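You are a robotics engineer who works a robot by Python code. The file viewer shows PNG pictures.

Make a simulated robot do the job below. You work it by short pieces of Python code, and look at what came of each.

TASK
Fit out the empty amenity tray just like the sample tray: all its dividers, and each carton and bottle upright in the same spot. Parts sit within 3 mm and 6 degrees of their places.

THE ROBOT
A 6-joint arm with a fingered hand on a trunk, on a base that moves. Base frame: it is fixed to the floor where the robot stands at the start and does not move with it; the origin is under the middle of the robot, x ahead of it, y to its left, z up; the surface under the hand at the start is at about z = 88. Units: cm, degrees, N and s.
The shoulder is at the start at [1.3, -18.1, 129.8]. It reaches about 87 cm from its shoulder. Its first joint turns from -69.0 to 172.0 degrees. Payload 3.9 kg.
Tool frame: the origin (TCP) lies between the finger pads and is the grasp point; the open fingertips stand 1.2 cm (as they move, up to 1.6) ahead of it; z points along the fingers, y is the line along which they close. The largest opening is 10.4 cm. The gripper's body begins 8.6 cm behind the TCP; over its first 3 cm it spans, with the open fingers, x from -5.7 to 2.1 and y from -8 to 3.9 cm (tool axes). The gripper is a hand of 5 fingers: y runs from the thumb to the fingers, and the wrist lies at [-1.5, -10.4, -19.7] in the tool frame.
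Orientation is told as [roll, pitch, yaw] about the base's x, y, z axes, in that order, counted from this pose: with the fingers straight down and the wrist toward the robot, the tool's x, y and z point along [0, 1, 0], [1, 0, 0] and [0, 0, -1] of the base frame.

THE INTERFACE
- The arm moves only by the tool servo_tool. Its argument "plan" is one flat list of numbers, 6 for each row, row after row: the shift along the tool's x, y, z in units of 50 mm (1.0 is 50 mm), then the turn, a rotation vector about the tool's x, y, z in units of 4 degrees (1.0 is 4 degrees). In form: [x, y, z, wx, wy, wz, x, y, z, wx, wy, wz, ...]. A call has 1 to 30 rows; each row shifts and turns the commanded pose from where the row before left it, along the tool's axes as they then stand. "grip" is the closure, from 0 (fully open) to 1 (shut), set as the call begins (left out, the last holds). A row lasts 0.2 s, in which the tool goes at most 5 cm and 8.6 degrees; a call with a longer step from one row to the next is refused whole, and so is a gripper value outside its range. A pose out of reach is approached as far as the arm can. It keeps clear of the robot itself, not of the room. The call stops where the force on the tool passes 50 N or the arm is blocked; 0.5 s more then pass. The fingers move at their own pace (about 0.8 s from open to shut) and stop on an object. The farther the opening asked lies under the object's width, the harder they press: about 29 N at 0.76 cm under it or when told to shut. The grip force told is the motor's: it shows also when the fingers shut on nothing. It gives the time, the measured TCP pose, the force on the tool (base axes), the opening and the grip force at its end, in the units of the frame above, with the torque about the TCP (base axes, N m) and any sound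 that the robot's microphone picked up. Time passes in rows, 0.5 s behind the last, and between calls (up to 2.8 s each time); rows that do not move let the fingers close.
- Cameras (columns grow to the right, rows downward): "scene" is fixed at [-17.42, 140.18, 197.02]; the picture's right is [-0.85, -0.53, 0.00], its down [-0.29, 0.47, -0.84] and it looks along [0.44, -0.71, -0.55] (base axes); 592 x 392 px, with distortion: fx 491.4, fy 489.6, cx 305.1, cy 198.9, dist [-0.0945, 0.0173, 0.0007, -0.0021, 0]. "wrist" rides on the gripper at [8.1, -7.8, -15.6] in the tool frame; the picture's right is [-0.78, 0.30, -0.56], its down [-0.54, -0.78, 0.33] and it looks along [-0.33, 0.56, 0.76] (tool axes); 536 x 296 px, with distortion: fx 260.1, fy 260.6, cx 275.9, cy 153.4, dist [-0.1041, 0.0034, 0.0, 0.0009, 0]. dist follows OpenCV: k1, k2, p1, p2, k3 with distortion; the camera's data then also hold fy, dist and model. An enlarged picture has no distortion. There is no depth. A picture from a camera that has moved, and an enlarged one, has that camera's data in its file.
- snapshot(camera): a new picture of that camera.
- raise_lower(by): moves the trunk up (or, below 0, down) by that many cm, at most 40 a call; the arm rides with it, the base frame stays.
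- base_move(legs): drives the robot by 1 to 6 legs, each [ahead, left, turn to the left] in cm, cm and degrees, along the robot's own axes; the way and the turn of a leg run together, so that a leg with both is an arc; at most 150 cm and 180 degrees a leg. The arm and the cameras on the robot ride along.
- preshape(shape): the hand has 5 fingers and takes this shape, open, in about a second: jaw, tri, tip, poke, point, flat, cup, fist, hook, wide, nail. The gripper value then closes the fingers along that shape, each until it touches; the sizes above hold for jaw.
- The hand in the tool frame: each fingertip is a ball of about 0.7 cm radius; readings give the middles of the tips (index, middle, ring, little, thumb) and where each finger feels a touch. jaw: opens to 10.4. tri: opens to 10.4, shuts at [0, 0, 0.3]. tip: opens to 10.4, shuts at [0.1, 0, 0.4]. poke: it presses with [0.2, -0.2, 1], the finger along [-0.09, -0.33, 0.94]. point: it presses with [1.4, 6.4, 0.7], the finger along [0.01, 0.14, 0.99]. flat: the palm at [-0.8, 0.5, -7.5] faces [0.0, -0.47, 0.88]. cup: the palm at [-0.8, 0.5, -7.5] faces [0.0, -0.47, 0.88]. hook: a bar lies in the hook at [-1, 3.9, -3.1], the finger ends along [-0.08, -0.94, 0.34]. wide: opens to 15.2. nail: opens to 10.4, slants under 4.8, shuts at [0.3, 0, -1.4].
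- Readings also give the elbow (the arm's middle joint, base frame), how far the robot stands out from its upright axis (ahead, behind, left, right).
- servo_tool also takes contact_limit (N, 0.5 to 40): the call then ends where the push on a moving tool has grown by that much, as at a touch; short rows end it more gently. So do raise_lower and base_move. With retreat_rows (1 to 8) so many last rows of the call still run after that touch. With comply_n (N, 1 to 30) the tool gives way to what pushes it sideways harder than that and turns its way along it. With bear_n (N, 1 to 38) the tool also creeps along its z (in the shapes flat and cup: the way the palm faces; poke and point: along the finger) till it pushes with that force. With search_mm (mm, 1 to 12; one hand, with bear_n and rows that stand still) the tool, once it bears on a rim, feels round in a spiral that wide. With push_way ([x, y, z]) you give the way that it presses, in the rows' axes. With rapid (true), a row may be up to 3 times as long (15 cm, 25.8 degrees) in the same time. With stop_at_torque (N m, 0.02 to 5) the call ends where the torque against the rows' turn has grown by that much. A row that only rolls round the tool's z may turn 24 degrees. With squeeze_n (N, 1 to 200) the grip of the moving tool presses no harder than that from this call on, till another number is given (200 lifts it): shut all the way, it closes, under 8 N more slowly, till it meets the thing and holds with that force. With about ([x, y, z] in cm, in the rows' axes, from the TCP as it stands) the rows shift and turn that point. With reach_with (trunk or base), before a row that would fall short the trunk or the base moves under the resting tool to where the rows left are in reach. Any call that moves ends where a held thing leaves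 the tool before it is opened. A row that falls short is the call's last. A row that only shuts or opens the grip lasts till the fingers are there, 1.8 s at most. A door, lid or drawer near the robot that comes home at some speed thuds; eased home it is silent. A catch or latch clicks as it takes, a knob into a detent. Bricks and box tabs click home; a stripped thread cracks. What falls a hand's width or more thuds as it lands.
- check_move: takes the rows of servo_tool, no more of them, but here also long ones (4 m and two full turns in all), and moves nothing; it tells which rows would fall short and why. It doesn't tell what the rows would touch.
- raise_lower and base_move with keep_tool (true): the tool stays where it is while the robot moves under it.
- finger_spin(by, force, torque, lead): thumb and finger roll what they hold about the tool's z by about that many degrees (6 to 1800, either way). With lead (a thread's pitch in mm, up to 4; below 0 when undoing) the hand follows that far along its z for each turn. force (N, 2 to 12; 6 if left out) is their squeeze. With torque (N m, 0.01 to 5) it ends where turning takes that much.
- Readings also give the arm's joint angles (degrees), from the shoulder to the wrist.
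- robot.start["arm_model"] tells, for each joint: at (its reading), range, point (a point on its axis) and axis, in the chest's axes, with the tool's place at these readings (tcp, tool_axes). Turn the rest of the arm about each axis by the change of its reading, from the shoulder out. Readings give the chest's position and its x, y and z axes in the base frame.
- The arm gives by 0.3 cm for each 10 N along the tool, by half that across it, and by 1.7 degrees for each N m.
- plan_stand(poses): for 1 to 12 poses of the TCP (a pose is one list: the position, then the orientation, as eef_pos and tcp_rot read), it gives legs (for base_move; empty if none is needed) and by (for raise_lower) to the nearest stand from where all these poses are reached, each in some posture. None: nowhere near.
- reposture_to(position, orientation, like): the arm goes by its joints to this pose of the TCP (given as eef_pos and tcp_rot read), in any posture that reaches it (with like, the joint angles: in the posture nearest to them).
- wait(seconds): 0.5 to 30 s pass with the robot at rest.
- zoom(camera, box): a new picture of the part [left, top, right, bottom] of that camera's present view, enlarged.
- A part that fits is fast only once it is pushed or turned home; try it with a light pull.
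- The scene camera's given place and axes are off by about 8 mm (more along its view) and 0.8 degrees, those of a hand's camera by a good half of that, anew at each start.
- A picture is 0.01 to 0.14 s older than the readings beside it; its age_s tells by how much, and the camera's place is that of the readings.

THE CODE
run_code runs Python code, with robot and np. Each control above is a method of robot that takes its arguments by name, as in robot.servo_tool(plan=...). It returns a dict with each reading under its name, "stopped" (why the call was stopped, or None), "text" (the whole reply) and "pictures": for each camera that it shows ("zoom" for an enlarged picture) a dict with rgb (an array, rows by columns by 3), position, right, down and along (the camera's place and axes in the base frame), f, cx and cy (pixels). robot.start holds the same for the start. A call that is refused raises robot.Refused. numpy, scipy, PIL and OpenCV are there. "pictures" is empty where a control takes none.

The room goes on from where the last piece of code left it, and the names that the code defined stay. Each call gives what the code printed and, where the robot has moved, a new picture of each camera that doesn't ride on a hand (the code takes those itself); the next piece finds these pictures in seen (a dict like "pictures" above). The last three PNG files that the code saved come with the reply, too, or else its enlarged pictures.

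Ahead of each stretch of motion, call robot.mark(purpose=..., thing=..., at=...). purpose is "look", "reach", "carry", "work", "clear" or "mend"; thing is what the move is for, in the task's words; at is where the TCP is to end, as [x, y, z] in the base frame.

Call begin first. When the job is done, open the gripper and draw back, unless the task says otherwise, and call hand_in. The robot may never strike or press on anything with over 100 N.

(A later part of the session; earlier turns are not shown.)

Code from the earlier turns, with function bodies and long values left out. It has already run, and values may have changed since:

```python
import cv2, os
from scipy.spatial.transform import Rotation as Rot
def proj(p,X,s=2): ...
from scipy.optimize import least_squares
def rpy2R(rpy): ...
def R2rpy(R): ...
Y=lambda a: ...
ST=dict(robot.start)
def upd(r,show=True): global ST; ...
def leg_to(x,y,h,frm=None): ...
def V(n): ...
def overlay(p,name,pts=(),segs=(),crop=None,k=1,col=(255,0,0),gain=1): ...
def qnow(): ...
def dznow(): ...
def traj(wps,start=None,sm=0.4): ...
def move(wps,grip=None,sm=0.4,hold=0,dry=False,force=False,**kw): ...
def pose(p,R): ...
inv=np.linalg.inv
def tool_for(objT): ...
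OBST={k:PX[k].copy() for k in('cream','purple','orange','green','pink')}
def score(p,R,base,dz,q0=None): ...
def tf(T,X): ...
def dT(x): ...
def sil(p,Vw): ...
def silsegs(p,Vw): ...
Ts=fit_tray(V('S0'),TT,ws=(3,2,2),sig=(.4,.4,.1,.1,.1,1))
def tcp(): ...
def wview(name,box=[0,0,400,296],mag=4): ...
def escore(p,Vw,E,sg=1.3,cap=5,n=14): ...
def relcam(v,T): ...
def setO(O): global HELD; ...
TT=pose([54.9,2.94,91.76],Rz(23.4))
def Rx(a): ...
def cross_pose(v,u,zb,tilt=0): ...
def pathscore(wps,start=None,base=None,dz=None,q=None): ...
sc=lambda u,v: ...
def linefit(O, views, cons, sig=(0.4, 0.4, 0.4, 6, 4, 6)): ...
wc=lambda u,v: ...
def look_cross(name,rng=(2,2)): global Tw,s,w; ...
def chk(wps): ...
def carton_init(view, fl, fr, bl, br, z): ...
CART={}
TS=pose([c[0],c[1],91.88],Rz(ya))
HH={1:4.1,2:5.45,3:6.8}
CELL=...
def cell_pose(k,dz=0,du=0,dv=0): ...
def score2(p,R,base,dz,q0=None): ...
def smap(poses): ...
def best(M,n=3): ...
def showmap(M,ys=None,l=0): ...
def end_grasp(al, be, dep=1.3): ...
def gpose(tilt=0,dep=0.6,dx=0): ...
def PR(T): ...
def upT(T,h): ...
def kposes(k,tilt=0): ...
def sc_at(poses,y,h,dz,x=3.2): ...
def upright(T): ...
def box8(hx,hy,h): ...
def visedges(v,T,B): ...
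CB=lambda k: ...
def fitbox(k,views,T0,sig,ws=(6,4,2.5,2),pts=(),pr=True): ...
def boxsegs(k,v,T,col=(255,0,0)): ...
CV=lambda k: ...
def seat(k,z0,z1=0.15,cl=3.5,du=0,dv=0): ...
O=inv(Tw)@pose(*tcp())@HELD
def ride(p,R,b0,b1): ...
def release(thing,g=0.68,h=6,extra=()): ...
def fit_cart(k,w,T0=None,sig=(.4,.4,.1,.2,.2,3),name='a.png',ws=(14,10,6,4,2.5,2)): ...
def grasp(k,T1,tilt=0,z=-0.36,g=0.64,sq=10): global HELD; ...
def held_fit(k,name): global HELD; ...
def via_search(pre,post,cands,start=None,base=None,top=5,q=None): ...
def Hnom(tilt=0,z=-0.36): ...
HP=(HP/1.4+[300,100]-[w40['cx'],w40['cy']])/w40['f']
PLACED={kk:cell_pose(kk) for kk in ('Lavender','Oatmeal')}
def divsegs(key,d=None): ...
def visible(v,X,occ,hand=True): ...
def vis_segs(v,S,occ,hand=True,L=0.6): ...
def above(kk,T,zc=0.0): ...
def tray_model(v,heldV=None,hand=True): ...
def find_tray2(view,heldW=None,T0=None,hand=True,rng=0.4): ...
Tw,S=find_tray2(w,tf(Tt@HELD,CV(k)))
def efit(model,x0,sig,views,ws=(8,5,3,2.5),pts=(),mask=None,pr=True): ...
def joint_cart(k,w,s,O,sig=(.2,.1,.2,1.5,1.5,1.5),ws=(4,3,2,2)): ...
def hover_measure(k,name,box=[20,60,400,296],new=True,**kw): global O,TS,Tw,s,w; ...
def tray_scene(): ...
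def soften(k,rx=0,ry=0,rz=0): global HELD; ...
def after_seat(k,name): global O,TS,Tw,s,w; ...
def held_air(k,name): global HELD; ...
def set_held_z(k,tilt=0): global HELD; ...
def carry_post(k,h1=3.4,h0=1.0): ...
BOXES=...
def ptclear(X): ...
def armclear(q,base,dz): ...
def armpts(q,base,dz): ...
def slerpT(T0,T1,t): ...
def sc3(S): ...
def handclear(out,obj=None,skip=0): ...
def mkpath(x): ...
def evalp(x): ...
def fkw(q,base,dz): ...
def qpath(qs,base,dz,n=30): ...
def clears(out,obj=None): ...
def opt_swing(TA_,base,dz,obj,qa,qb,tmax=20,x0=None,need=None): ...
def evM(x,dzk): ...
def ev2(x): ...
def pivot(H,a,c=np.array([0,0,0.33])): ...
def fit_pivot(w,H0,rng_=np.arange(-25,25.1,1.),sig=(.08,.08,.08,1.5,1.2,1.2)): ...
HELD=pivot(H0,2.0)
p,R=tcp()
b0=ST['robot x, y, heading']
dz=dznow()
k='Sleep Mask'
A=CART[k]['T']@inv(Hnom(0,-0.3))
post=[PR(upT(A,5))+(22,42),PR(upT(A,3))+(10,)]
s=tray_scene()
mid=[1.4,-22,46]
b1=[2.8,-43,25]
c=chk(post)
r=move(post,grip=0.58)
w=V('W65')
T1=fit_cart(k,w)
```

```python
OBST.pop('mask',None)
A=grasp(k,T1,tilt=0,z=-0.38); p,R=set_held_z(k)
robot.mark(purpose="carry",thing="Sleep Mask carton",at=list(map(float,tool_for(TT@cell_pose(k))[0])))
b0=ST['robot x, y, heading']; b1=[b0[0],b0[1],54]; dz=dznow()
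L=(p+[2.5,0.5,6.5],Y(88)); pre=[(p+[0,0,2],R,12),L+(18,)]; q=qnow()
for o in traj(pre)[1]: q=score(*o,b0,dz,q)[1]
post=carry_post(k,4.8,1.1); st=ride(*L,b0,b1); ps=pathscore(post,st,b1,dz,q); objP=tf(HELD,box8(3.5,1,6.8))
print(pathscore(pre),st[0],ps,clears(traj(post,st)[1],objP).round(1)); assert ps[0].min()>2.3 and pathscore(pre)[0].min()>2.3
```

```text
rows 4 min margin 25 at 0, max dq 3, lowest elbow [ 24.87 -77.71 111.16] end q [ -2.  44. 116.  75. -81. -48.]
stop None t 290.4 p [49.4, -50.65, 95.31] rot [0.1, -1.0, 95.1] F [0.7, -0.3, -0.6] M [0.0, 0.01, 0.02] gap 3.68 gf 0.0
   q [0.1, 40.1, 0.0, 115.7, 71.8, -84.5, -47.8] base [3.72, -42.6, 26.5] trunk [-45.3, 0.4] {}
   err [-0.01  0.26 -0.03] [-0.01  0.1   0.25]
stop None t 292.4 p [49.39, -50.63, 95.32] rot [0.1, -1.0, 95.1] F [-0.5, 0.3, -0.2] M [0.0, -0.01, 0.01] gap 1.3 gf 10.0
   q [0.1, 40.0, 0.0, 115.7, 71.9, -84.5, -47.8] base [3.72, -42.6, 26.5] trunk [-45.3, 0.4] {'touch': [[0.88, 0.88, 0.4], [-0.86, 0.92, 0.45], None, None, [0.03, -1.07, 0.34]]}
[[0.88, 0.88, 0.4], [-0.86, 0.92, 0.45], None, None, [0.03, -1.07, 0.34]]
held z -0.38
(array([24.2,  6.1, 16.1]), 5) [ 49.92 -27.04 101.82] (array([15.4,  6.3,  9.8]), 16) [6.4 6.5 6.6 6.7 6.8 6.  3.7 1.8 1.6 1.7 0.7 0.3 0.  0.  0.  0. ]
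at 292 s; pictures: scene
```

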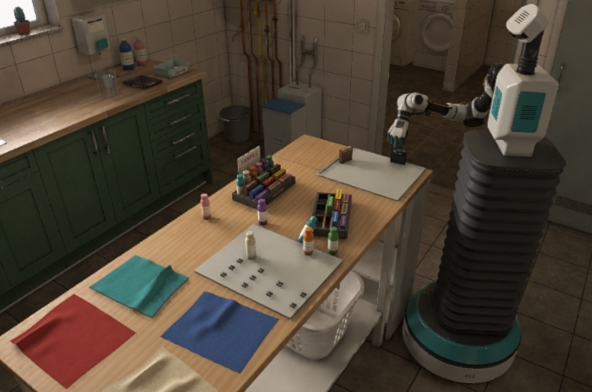

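```python
r=move(pre)
r=upd(robot.base_move(legs=[[0,0,54-b0[2]]]))
c=chk(post); print(c); assert c.startswith('every')
r=move(post)
hover_measure(k,'W66')
```

```text
rows 5 min margin 24 at 4, max dq 5, lowest elbow [ 25.08 -77.51 111.11] end q [  4.  48. 120.  75. -83. -35.]
stop None t 293.9 p [51.67, -50.45, 101.66] rot [0.1, -0.2, 87.9] F [0.9, 0.4, -1.7] M [-0.01, -0.01, 0.03] gap 1.33 gf 10.1
   q [5.4, 45.8, 0.0, 120.0, 74.1, -85.0, -34.3] base [3.72, -42.6, 26.5] trunk [-45.3, 0.4] {'touch': [[0.8, 0.91, 0.41], [-0.9, 0.73, 0.41], None, None, [-0.01, -1.05, 0.36]]}
   err [-0.22 -0.32 -0.16] [ 0.2   0.09 -0.1 ]
stop None t 295.6 p [49.62, -26.92, 101.59] rot [0.0, -0.2, 115.8] F [-0.1, -0.3, 0.2] M [-0.02, -0.01, -0.02] gap 1.33 gf 10.1
   q [5.4, 45.7, 0.0, 120.0, 74.0, -85.1, -34.3] base [3.57, -42.51, 54.2] trunk [-45.3, 0.4] {'touch': [[0.87, 0.89, 0.36], [-0.87, 0.79, 0.4], None, None, [0.04, -1.1, 0.33]]}
every row is in reach
rows 16 min margin 16 at 12, max dq 10, lowest elbow [ 33.62 -46.88 105.83] end q [ 38.  -7.  68. -26. -74.  34.]
stop None t 299.8 p [58.77, -4.09, 99.26] rot [0.0, -0.9, 23.3] F [0.2, -0.3, -0.3] M [0.0, -0.02, 0.0] gap 1.33 gf 9.7
   q [39.1, -7.6, 0.0, 66.7, -27.1, -74.0, 33.9] base [3.57, -42.51, 54.2] trunk [-45.3, 0.4] {'touch': [[0.71, 0.96, 0.45], [-0.89, 0.72, 0.37], None, None, [0.01, -1.11, 0.24]]}
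   err [ 0.04 -0.06 -0.02] [-0.04  0.09 -0.1 ]
tray moved by (u,v,yaw) [-0.01  0.03  0.05]
tray 3.67 [54.81  2.9  91.88] [ 0.07  0.05 23.44] 40
fit [(92, 0.4, 0.84), (51, 0.45, 0.84)] []
slide -0.08 d [-0.12 -0.02 -0.33] | +end bottom [-0.07  3.29  1.33]  -end bottom [-0.11 -3.71  1.39]  top mid [ 0.06 -0.15  8.16]
held [-0.12 -0.1  -0.71] [ 2.2 -0.4  0.3]
at 300 s; pictures: scene, a.png, b.png
```

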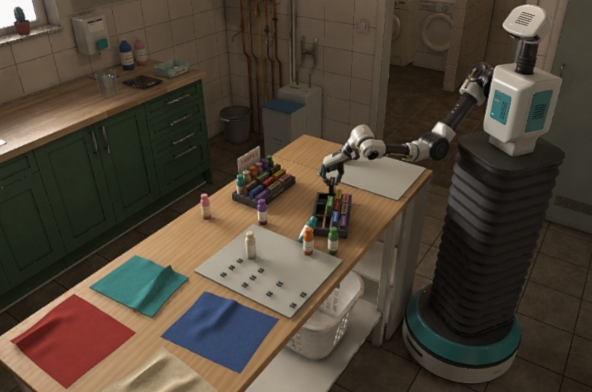

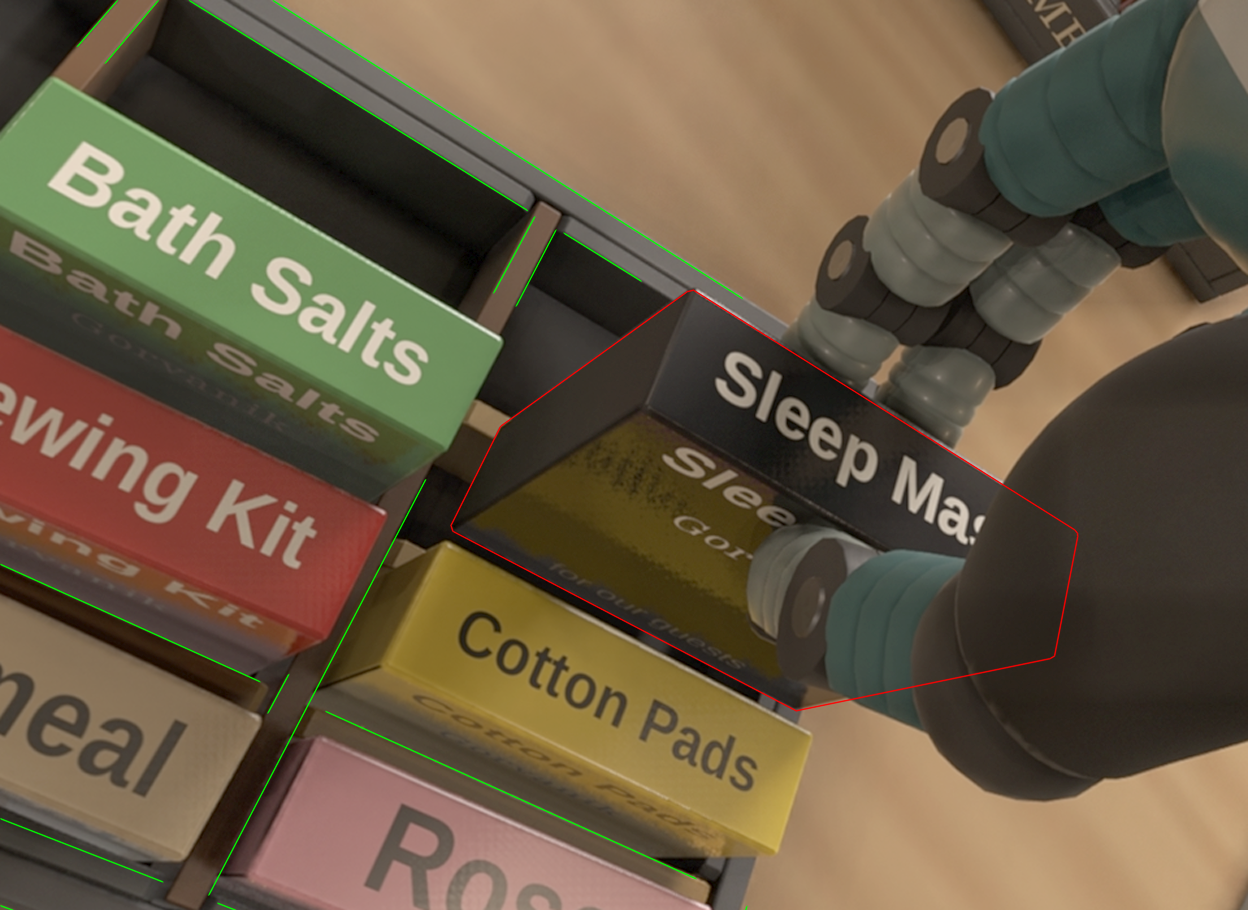

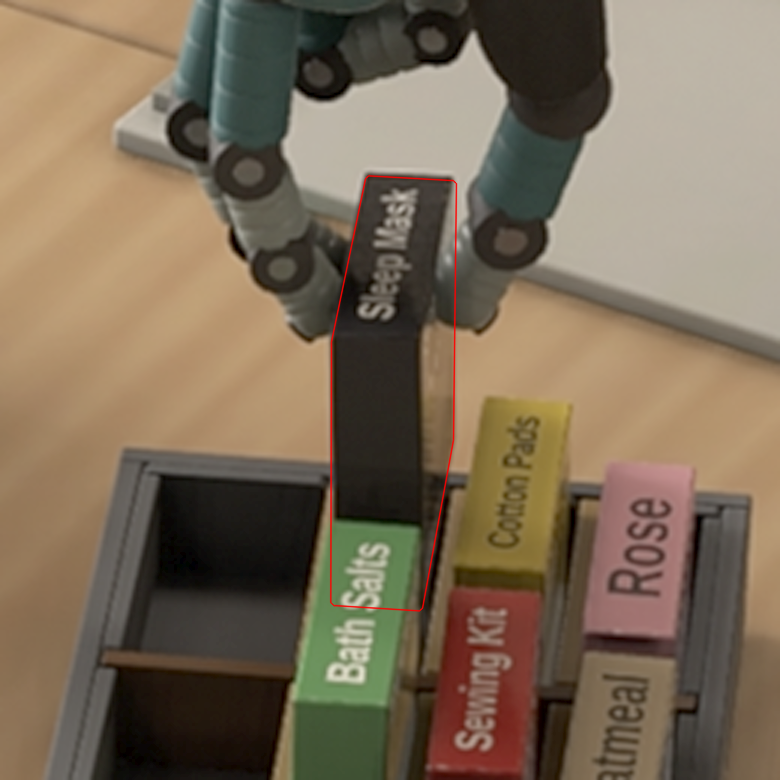

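```python
soften(k,rx=-0.4)
r=seat(k,0.8,0.35)
d=after_seat(k,'W67')
```

```text
rows 9 min margin 16 at 1, max dq 1, lowest elbow [ 28.44 -32.13 110.32] end q [ 36.  -7.  64. -27. -68.  36.]
stop stopped in row 7: the force on the tool changed by as much as was asked; the commanded pose now lies on the row's line, as far along as the tool got t 301.8 p [58.65, -4.34, 97.67] rot [0.5, -2.0, 23.6] F [-0.7, 0.1, 1.6] M [-0.02, -0.03, 0.02] gap 1.36 gf 9.8
   q [37.2, -7.5, 0.0, 66.4, -27.5, -70.9, 34.8] base [3.57, -42.51, 54.2] trunk [-45.3, 0.4] {'touch': [[0.81, 0.87, 0.46], [-0.85, 0.8, 0.35], None, None, [-0.02, -1.12, 0.33]]}
   err [-0.03 -0.41  2.03] [ 0.13 -0.22 -0.09]
[[0.81, 0.87, 0.46], [-0.85, 0.8, 0.35], None, None, [-0.02, -1.12, 0.33]]
tray moved by (u,v,yaw) [-0.    0.03 -0.  ]
tray 3.74 [54.66  2.98 91.85] [ 0.09 -0.11 23.43] 38
offset from seat [-0.15 -0.29  2.42]
at 302 s; pictures: scene, a.png, b.png
```

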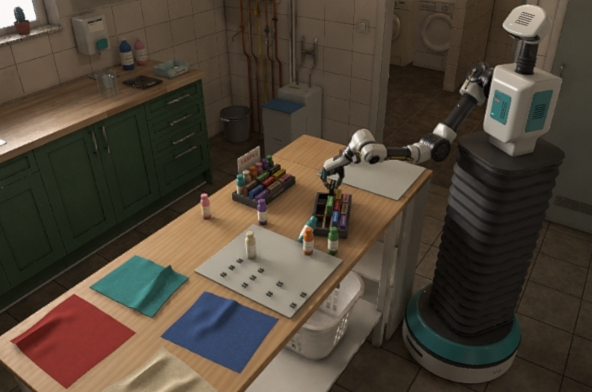

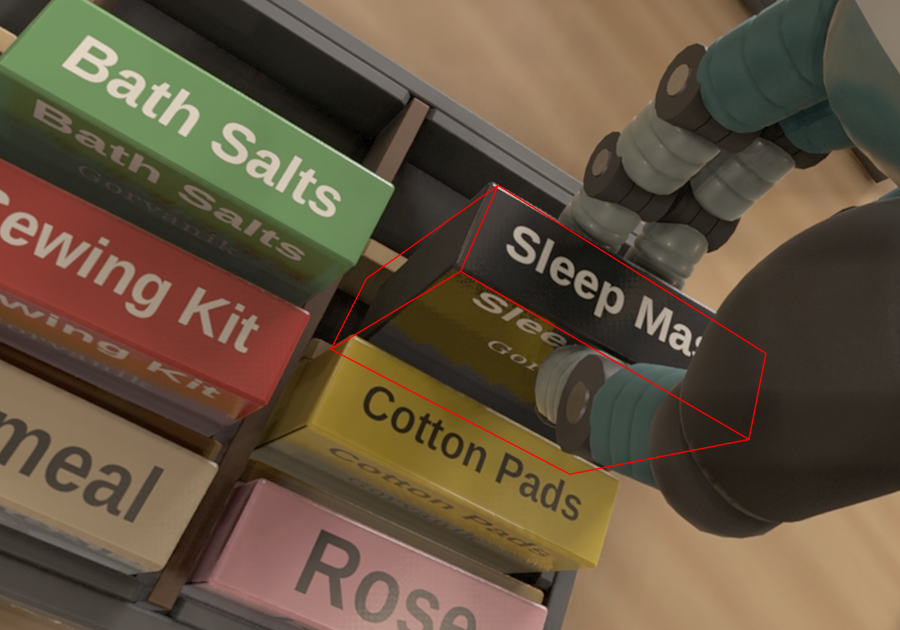

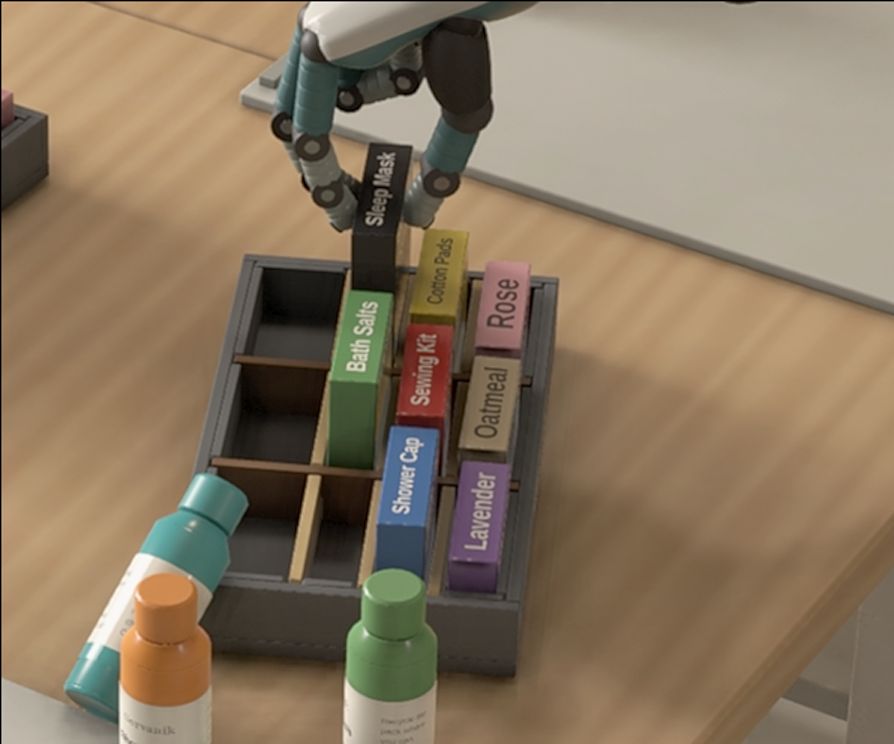

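```python
Hs=HELD.copy(); HELD=fit_pivot(w,HELD,np.arange(-14,14.1,1.),sig=(.1,.08,.12,1.5,1.5,1.2))
hover_measure(k,'W67',new=False)
```

```text
fit [(58, 0.27, 0.97)] []
pivot -4.0 [ 0.01  0.07 -0.02 -0.37 -0.51  0.16]
tray 3.74 [54.66  2.98 91.85] [ 0.09 -0.1  23.43] 39
fit [(58, 0.25, 0.93), (49, 0.36, 0.94)] []
slide 0.0 d [ 0.01 -0.04 -0.07] | +end bottom [-0.05  2.75 -0.44]  -end bottom [-0.1  -4.23  0.13]  top mid [-0.12 -0.19  6.62]
held [-0.02 -0.12 -0.79] [ 1.2 -4.9  0.4]
at 302 s; pictures: a.png, b.png
```

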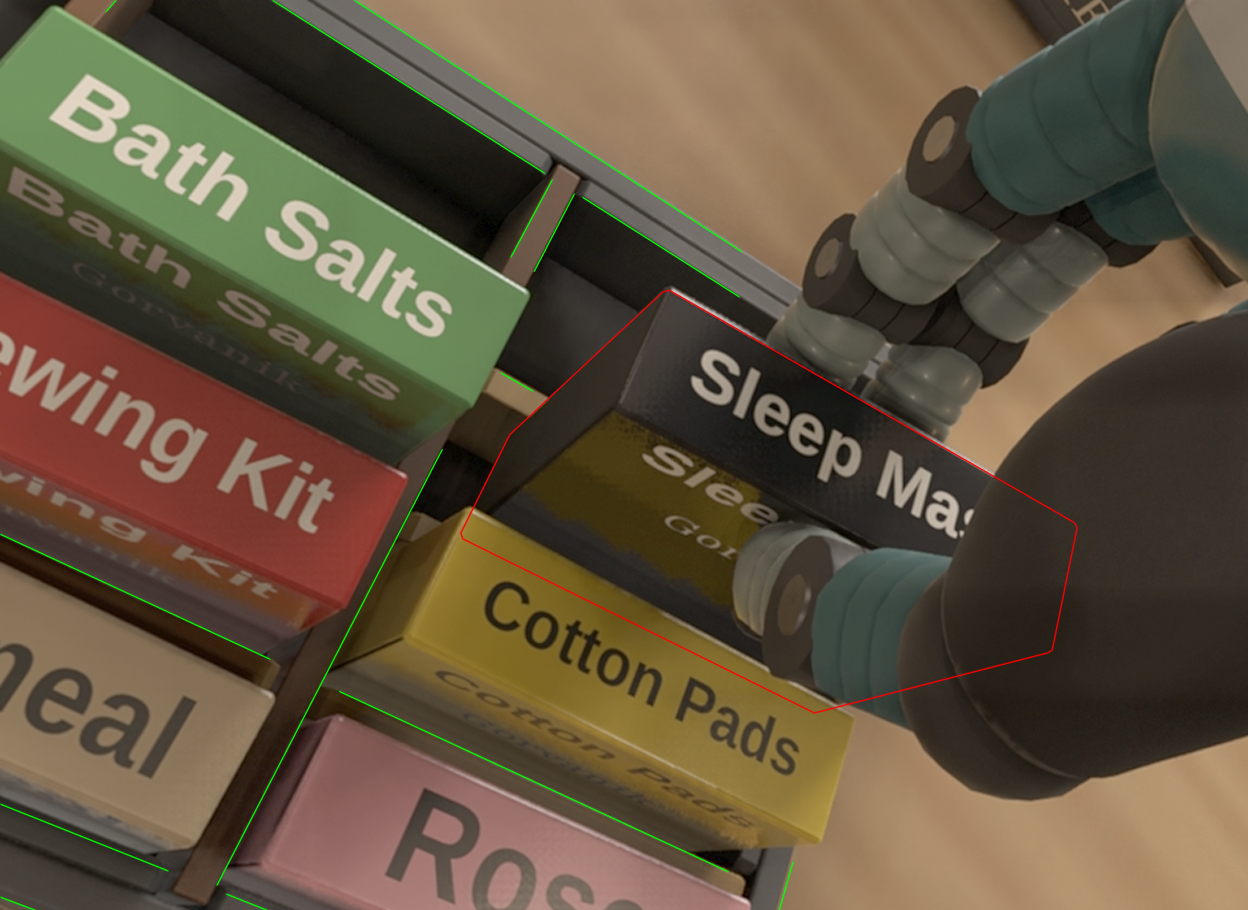

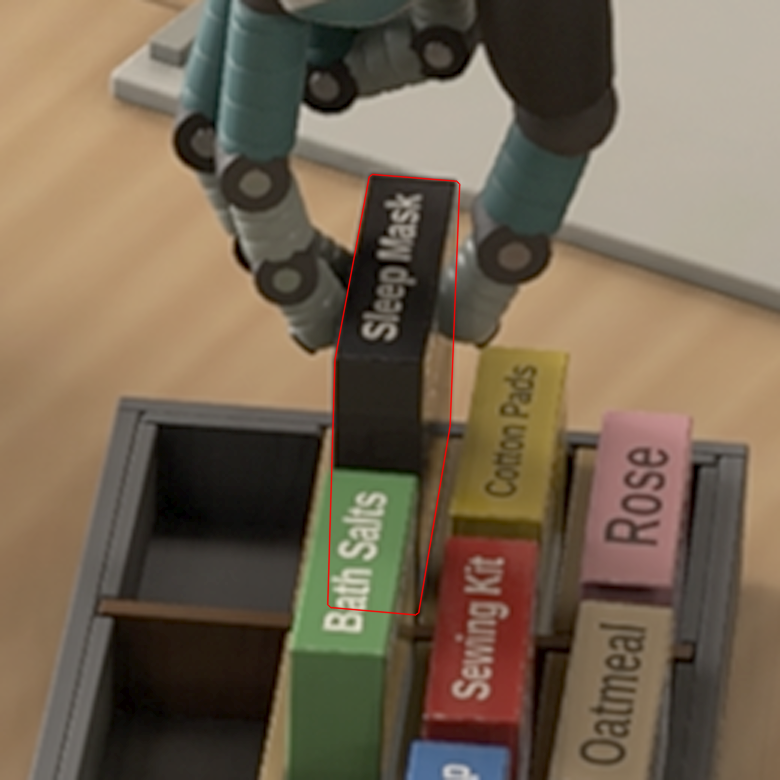

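```python
robot.mark(purpose="mend",thing="Sleep Mask carton",at=list(map(float,tool_for(TT@cell_pose(k))[0])))
HELD=pivot(HELD,1.3); p,R=tcp()
r=move([(p+[0,0,0.35],R,2),tool_for(Tw@cell_pose(k,dz=2.68+0.35))+(1.5,8)],sm=0.2)
hover_measure(k,'W68')
```

```text
rows 4 min margin 16 at 0, max dq 2, lowest elbow [ 28.7  -32.3  110.29] end q [ 36.  -6.  70. -23. -72.  34.]
stop None t 302.9 p [58.46, -3.83, 98.08] rot [4.0, -1.5, 23.8] F [-0.3, -0.3, -0.2] M [0.03, 0.04, -0.01] gap 1.27 gf 10.1
   q [36.9, -6.8, 0.0, 68.4, -23.7, -70.8, 34.8] base [3.57, -42.51, 54.2] trunk [-45.3, 0.4] {'touch': [[0.81, 0.72, 0.46], [-0.91, 0.84, 0.36], None, None, [-0.14, -1.08, 0.24]]}
   err [-0.04  0.07 -0.12] [ 0.32 -0.01  0.04]
tray moved by (u,v,yaw) [-0.01  0.03  0.03]
tray 3.68 [54.78  2.89 91.85] [ 0.18 -0.25 23.39] 40
fit [(73, 0.41, 0.84), (48, 0.77, 0.71)] []
slide -0.04 d [-0.03 -0.01  0.07] | +end bottom [0.21 3.52 0.07]  -end bottom [ 0.16 -3.48  0.19]  top mid [-0.06  0.14  6.92]
held [-0.08 -0.13 -0.73] [-0.8 -4.9  0.7]
at 303 s; pictures: scene, a.png, b.png
```

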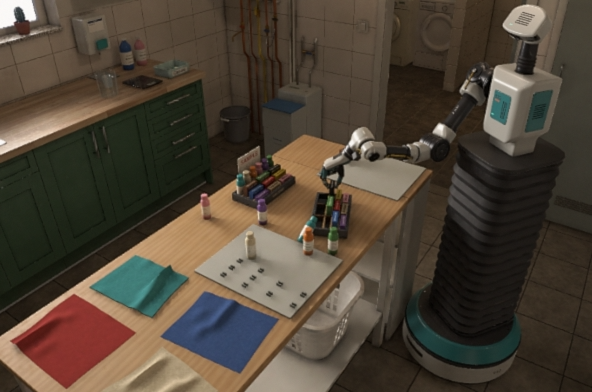

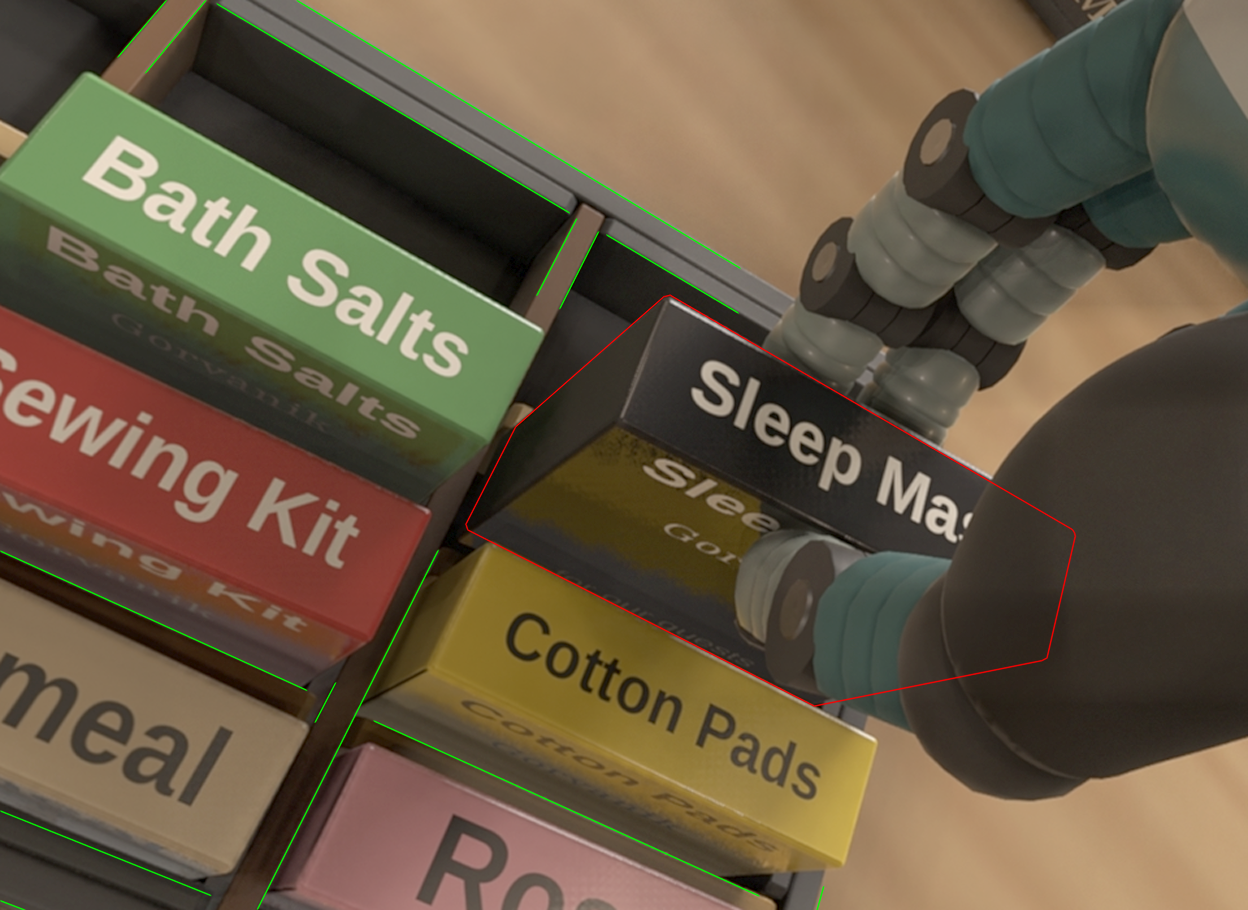

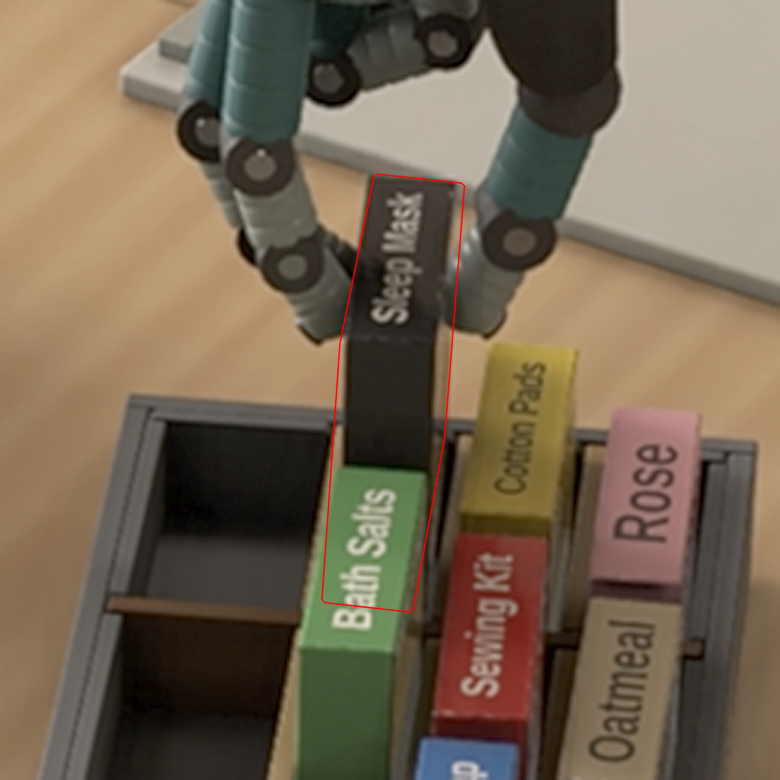

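```python
def joint_cart(k,w,s,O,sig=(.2,.1,.2,1.2,1.5,1.2),hand=True):
    vs=[relcam(w,Tw),relcam(s,Ts)]; vs[1]['step']=5; vs[1]['wsc']=0.7; vs[1]['wt']=1.0; Vv=CV(k); h=HH[CELL[k][0]]
    for i,v_ in enumerate(vs):
        dist=np.linalg.norm((O[:3,3]-v_['position'])[:2]); P_=[cv2.convexHull(proj(v_,above(kk,T),1).astype(np.float32)) for kk,T in PLACED.items() if np.linalg.norm((T[:3,3]-v_['position'])[:2])<dist+0.5]
        if i==0 and hand: P_.append((HP*w['f']+[w['cx'],w['cy']]).astype(np.float32)[5:])
        v_['occ']=P_; v_['mg']=7 if i==0 else 3.5
    mask=lambda v_,c:any(cv2.pointPolygonTest(P_,(float(c[0]),float(c[1])),True)>-v_['mg'] for P_ in v_['occ'])
    x=efit(lambda x:(tf(O@dT(x),Vv),None),np.zeros(6),sig,vs[:1],ws=(8,5,3,2),pr=False,mask=mask); O1=O@dT(x)
    d=O1[:3,3]-vs[0]['position']; d/=np.linalg.norm(d); E1=sil(vs[1],tf(O1,Vv))
    c=sorted([(escore(vs[1],tf(O1,Vv)+t*d,E1,1.2,6,n=24),t) for t in np.arange(-.6,.61,.04)],reverse=True); O1[:3,3]+=c[0][1]*d
    x=efit(lambda x:(tf(O1@dT(x),Vv),None),np.zeros(6),(.1,.1,.1,1,1,1),vs,ws=(3,2,2),mask=mask); O2=O1@dT(x); C=cell_pose(k); D=inv(O)@O2; O=O2
    c0=np.array([C[0,3],C[1,3],0])
    print('slide',round(c[0][1],2),'d',D[:3,3].round(2),'| +end bottom',(tf(O,[3.5,0,h])-c0).round(2),' -end bottom',(tf(O,[-3.5,0,h])-c0).round(2),' top mid',(O[:3,3]-c0).round(2))
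    uv=proj(vs[0],tf(O,Vv),1); cx,cy=uv.mean(0).astype(int); H_,W_=w['rgb'].shape[:2]
    overlay(vs[0],'a.png',segs=[(a,b,(0,255,0)) for a,b in TS]+silsegs(vs[0],tf(O,Vv)),gain=1.8,crop=(max(0,cx-580),max(0,cy-400),min(W_,cx+380),min(H_,cy+300)),k=1.3)
    uv=proj(vs[1],tf(O,Vv),1); cx,cy=uv.mean(0).astype(int); H_,W_=s['rgb'].shape[:2]
    overlay(vs[1],'b.png',segs=silsegs(vs[1],tf(O,Vv)),gain=1.5,k=3,crop=(max(0,cx-130),max(0,cy-130),min(W_,cx+130),min(H_,cy+130)))
    return O
HELD=dT(np.array([-0.03,-0.12,-0.77,1.3,-4.2,0.4])); hover_measure(k,'W68',new=False)
```

```text
tray 3.7 [54.78  2.89 91.85] [ 0.19 -0.28 23.38] 40
fit [(34, 0.59, 0.74), (37, 0.32, 0.81)] []
slide -0.2 d [-0.03 -0.08 -0.07] | +end bottom [-0.25  3.79  0.32]  -end bottom [-0.18 -3.2   0.17]  top mid [-0.13  0.15  7.05]
held [-0.05 -0.2  -0.84] [ 2.  -2.6 -0. ]
at 303 s; pictures: a.png, b.png
```

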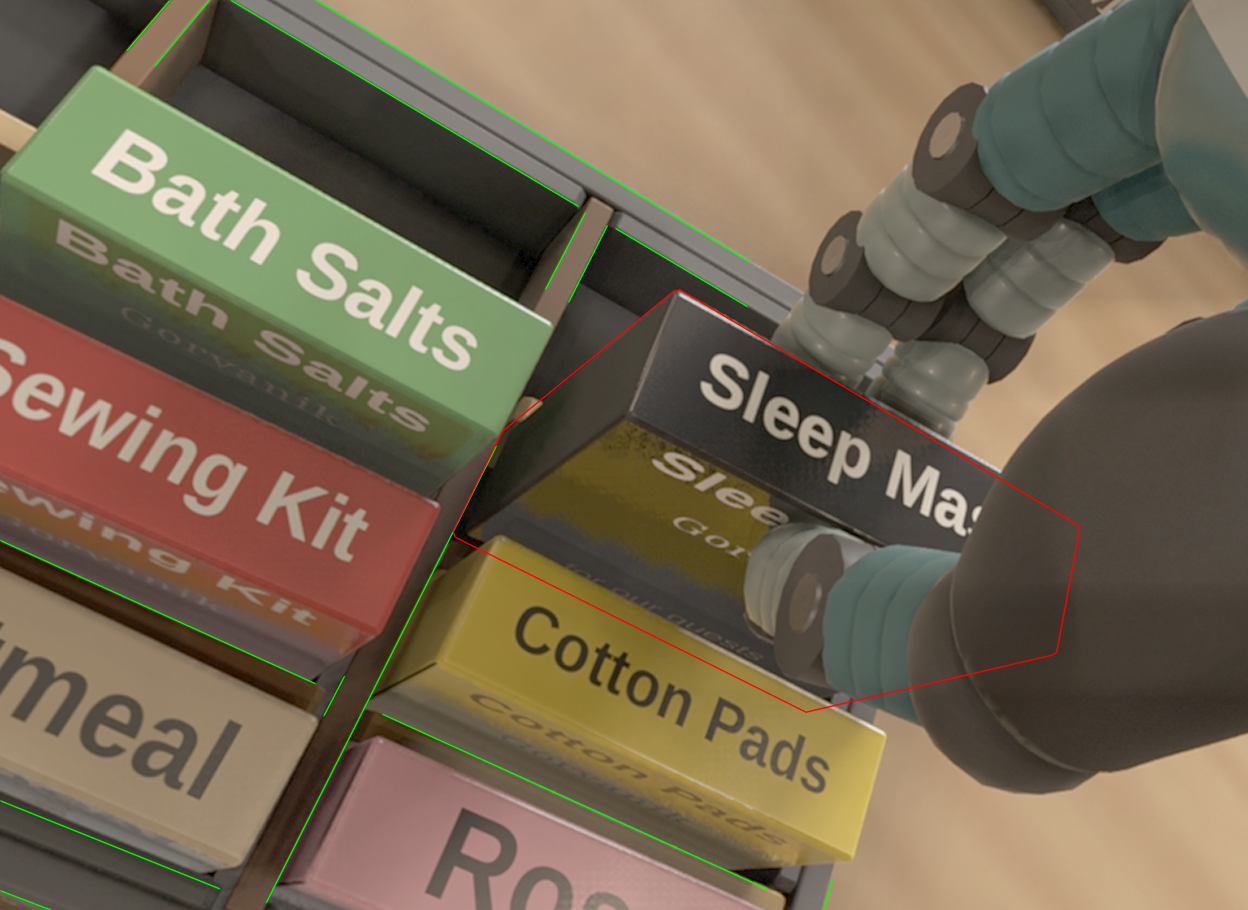

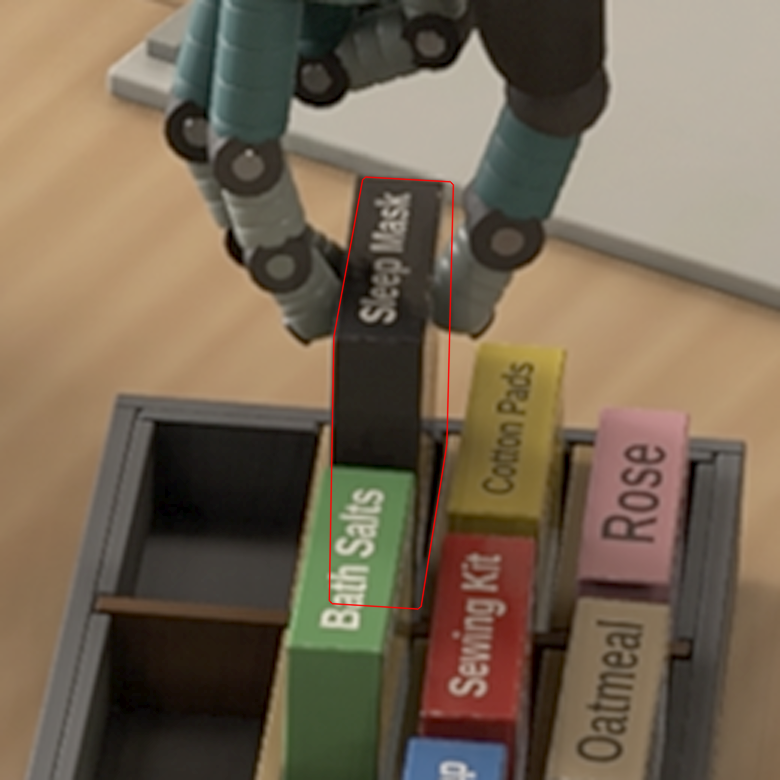

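```python
vw=relcam(w,Tw); vs_=relcam(s,Ts); uv=proj(vw,tf(O,box8(3.5,1,6.8)),1); print(uv.round(0)); uv2=proj(vs_,tf(O,box8(3.5,1,6.8)),1); print(uv2.round(0))
x0,y0=(uv.min(0)-40).astype(int); print(x0,y0); overlay(vw,'a.png',crop=(x0,y0,x0+500,y0+400),k=3,gain=2.4)
x1,y1=(uv2.min(0)-[40,15]).astype(int); print(x1,y1); overlay(vs_,'b.png',crop=(x1,y1,x1+130,y1+150),k=8,gain=1.8)
```

```text
[[1440.  790.]
 [1246.  834.]
 [1459.  689.]
 [1271.  752.]
 [1103.  604.]
 [ 972.  697.]
 [1147.  504.]
 [1012.  615.]]
[[275.  98.]
 [273. 186.]
 [244.  96.]
 [243. 184.]
 [266. 151.]
 [264. 241.]
 [235. 149.]
 [233. 239.]]
931 463
193 80
at 303 s; pictures: a.png, b.png
```

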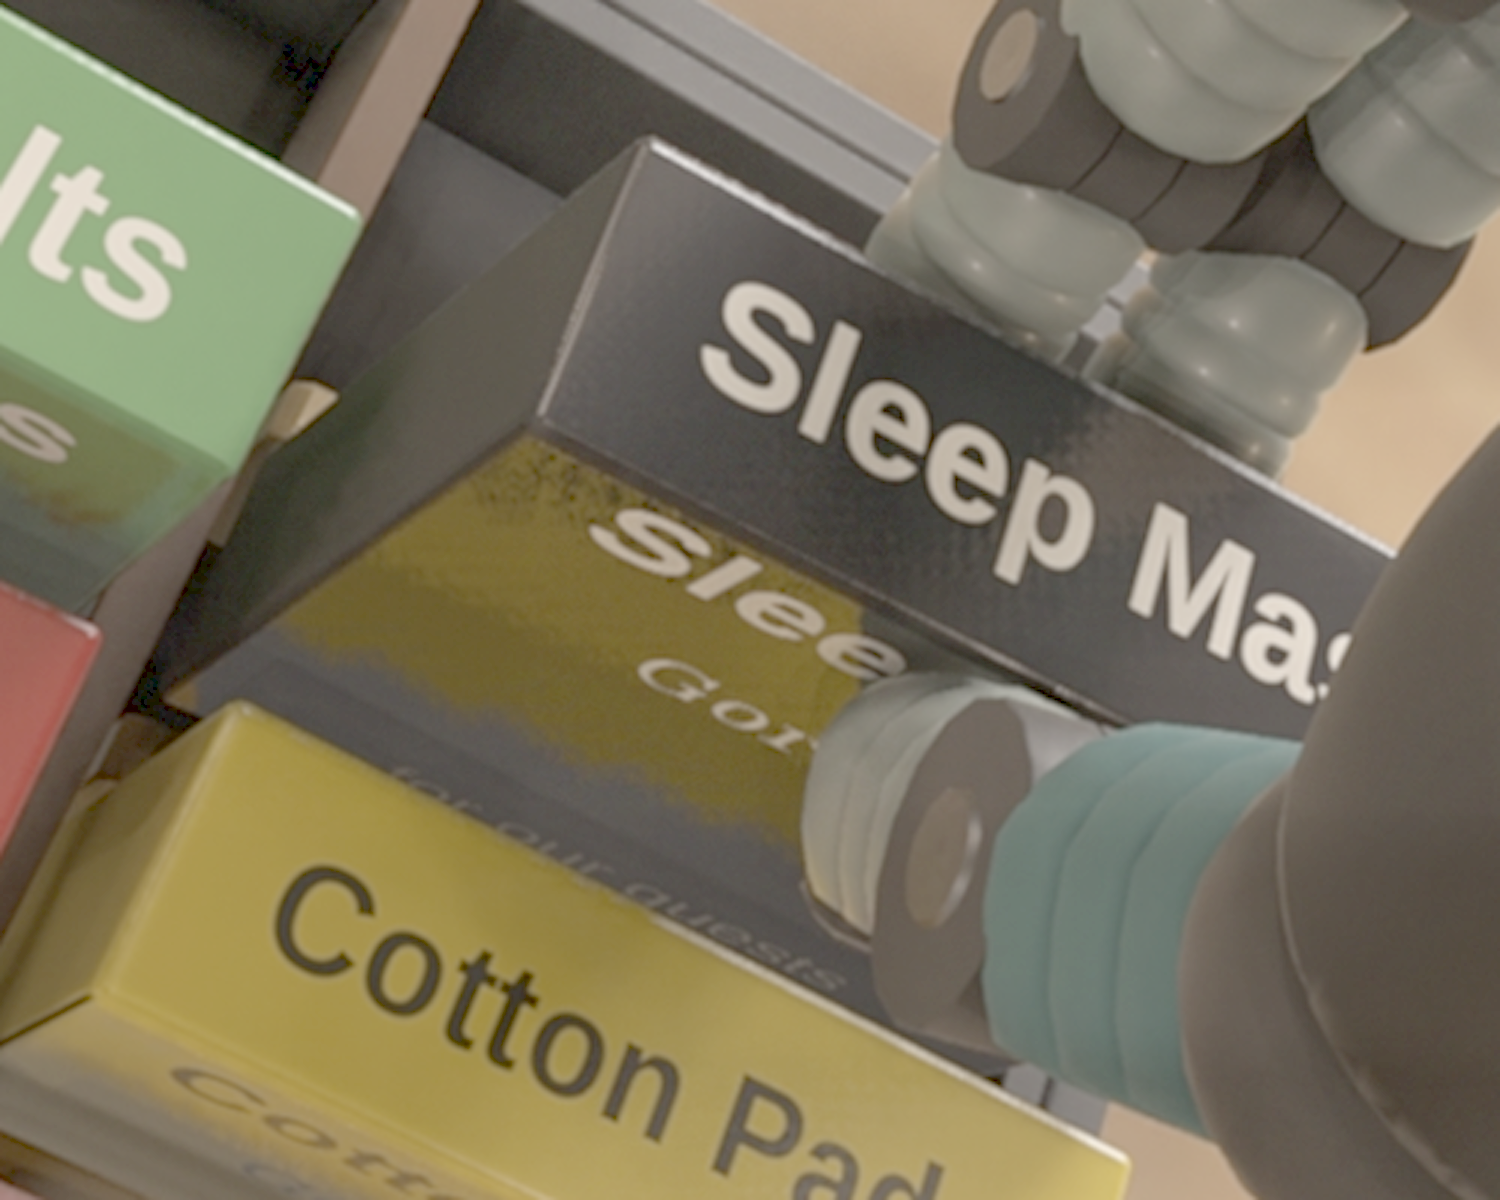

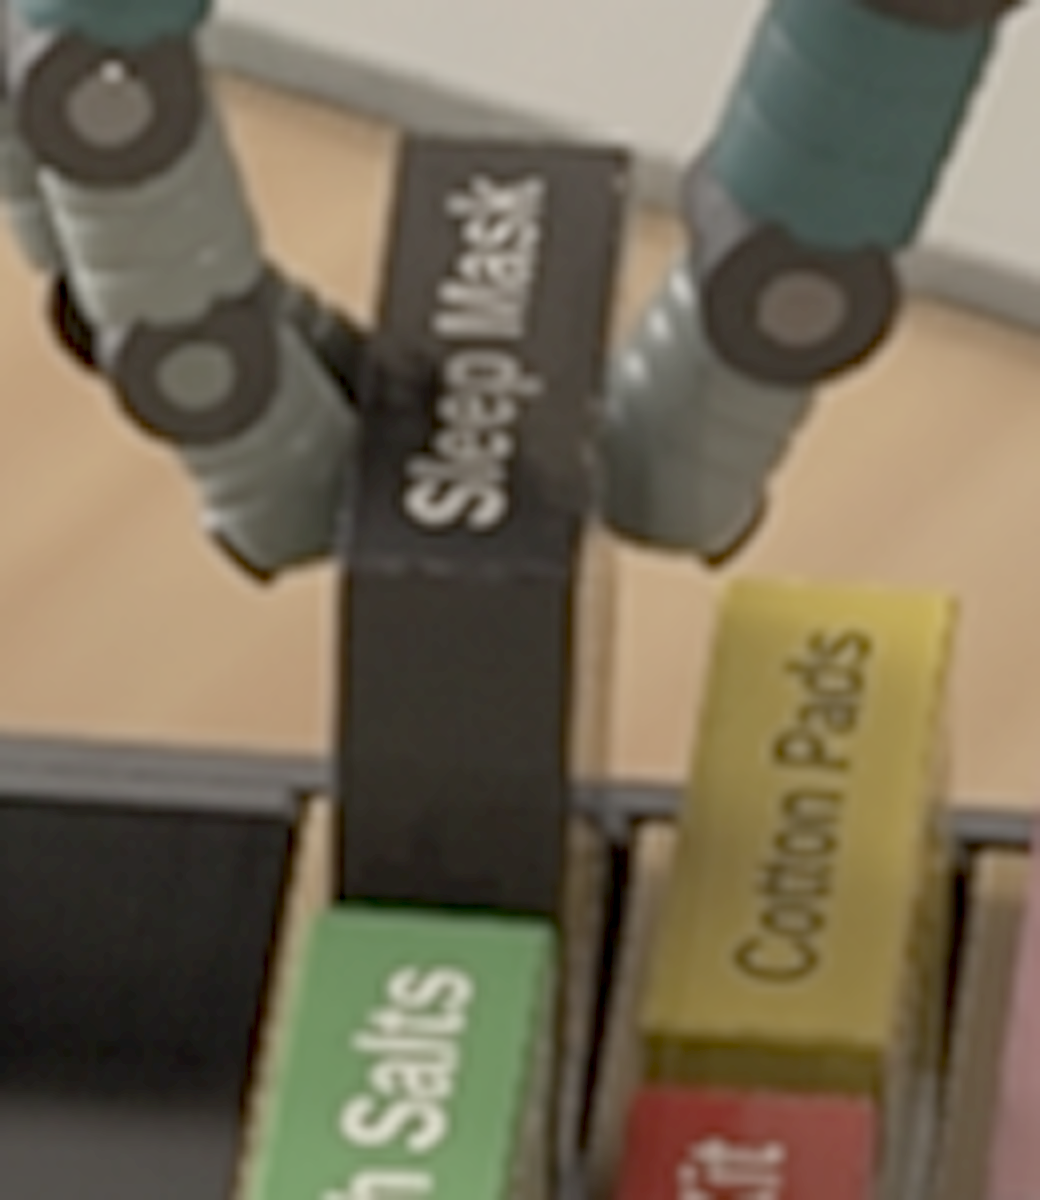

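```python
def handfit(O,obs,lines=(),sig=(.3,.3,.3,3,3,3)):
    def re(x):
        T=O@dT(x); r=[(proj(v_,tf(T,P_),1)[0]-uv)/sg for v_,P_,uv,sg in obs]
        for v_,P0,P1,uv,sg in lines:
            a,b=proj(v_,tf(T,np.array([P0,P1])),1); t=(b-a)/np.linalg.norm(b-a); r.append([((uv-a)@[-t[1],t[0]])/sg])
        return np.concatenate(r)
    x=least_squares(lambda x:np.r_[re(x),x/np.array(sig)],np.zeros(6)).x; print(re(x).round(1)); return O@dT(x)
fw=lambda a,b:np.array([931+(a+.5)/3-.5,463+(b+.5)/3-.5]); fs=lambda a,b:np.array([193+(a+.5)/8-.5,80+(b+.5)/8-.5]); hx,hy=3.48,0.97
obs=[(vw,[hx,hy,0],fw(651,138),1.5),(vw,[hx,-hy,0],fw(538,422),1.5),(vw,[hx,-hy,6.8],fw(166,697),1.5),(vw,[hx,hy,6.8],fw(268,455),4),
     (vs_,[-hx,hy,0],fs(402,135),.6),(vs_,[-hx,-hy,0],fs(634,150),.6),(vs_,[hx,hy,0],fs(342,560),.7),(vs_,[hx,-hy,0],fs(578,572),.7)]
lines=[(vw,[hx,hy,0],[-hx,hy,0],fw(1396,553),1),(vw,[hx,hy,0],[hx,hy,6.8],fw(336,398),1.5),(vs_,[hx,hy,0],[hx,hy,6.8],fs(336,900),.5),(vs_,[hx,-hy,0],[hx,-hy,6.8],fs(562,905),.6)]
O=handfit(O,obs,lines); c0=np.r_[cell_pose(k)[:2,3],0]
print('+end bottom',(tf(O,[3.5,0,6.8])-c0).round(2),' -end bottom',(tf(O,[-3.5,0,6.8])-c0).round(2),' top mid',(O[:3,3]-c0).round(2)); setO(O); print('held',HELD[:3,3].round(2),Rot.from_matrix(HELD[:3,:3]).as_rotvec(degrees=True).round(1))
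```

```text
[ 1.2 -0.4 -0.7  2.  -2.5  0.1 -0.1  0.2 -0.4 -1.3  0.2 -1.5 -1.   0.4  0.1  1.   0.   0.4 -2.7  0.7]
+end bottom [-0.1   3.63  0.21]  -end bottom [ 0.08 -3.37  0.14]  top mid [-0.03  0.06  6.97]
held [-0.15 -0.1  -0.77] [ 1.2 -3.3 -1. ]
at 303 s; pictures: none, as the robot has not moved
```

```python
robot.mark(purpose="carry",thing="Sleep Mask carton",at=list(map(float,tool_for(TT@cell_pose(k))[0])))
a=tool_for(Tw@cell_pose(k,dz=2.68+0.17,dv=0.08)); c=tool_for(Tw@cell_pose(k,dz=0.35,dv=0.06))
r=move([a+(1,5),c+(2.5,)],sm=0.2,contact_limit=3.5); print(r.get('touch'))
d=after_seat(k,'W69')
```

```text
rows 8 min margin 16 at 2, max dq 1, lowest elbow [ 28.46 -32.55 110.  ] end q [ 35.  -6.  66. -25. -68.  38.]
stop None t 304.9 p [58.76, -3.86, 95.42] rot [3.5, -1.4, 22.3] F [-1.0, -0.3, 0.5] M [0.03, -0.01, 0.02] gap 1.26 gf 9.7
   q [36.6, -6.5, 0.0, 63.6, -25.4, -67.0, 38.2] base [3.57, -42.51, 54.2] trunk [-45.3, 0.4] {'touch': [[0.89, 0.88, 0.42], [-0.92, 0.78, 0.38], None, None, [-0.07, -1.24, 0.43]]}
   err [ 0.24  0.   -0.12] [0.03 0.01 0.01]
[[0.89, 0.88, 0.42], [-0.92, 0.78, 0.38], None, None, [-0.07, -1.24, 0.43]]
tray moved by (u,v,yaw) [-0.01  0.05  0.07]
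tray 3.34 [54.82  2.97 91.7 ] [ 0.07  0.09 23.37] 36
offset from seat [ 0.13 -0.04  0.4 ]
at 305 s; pictures: scene, a.png, b.png
```

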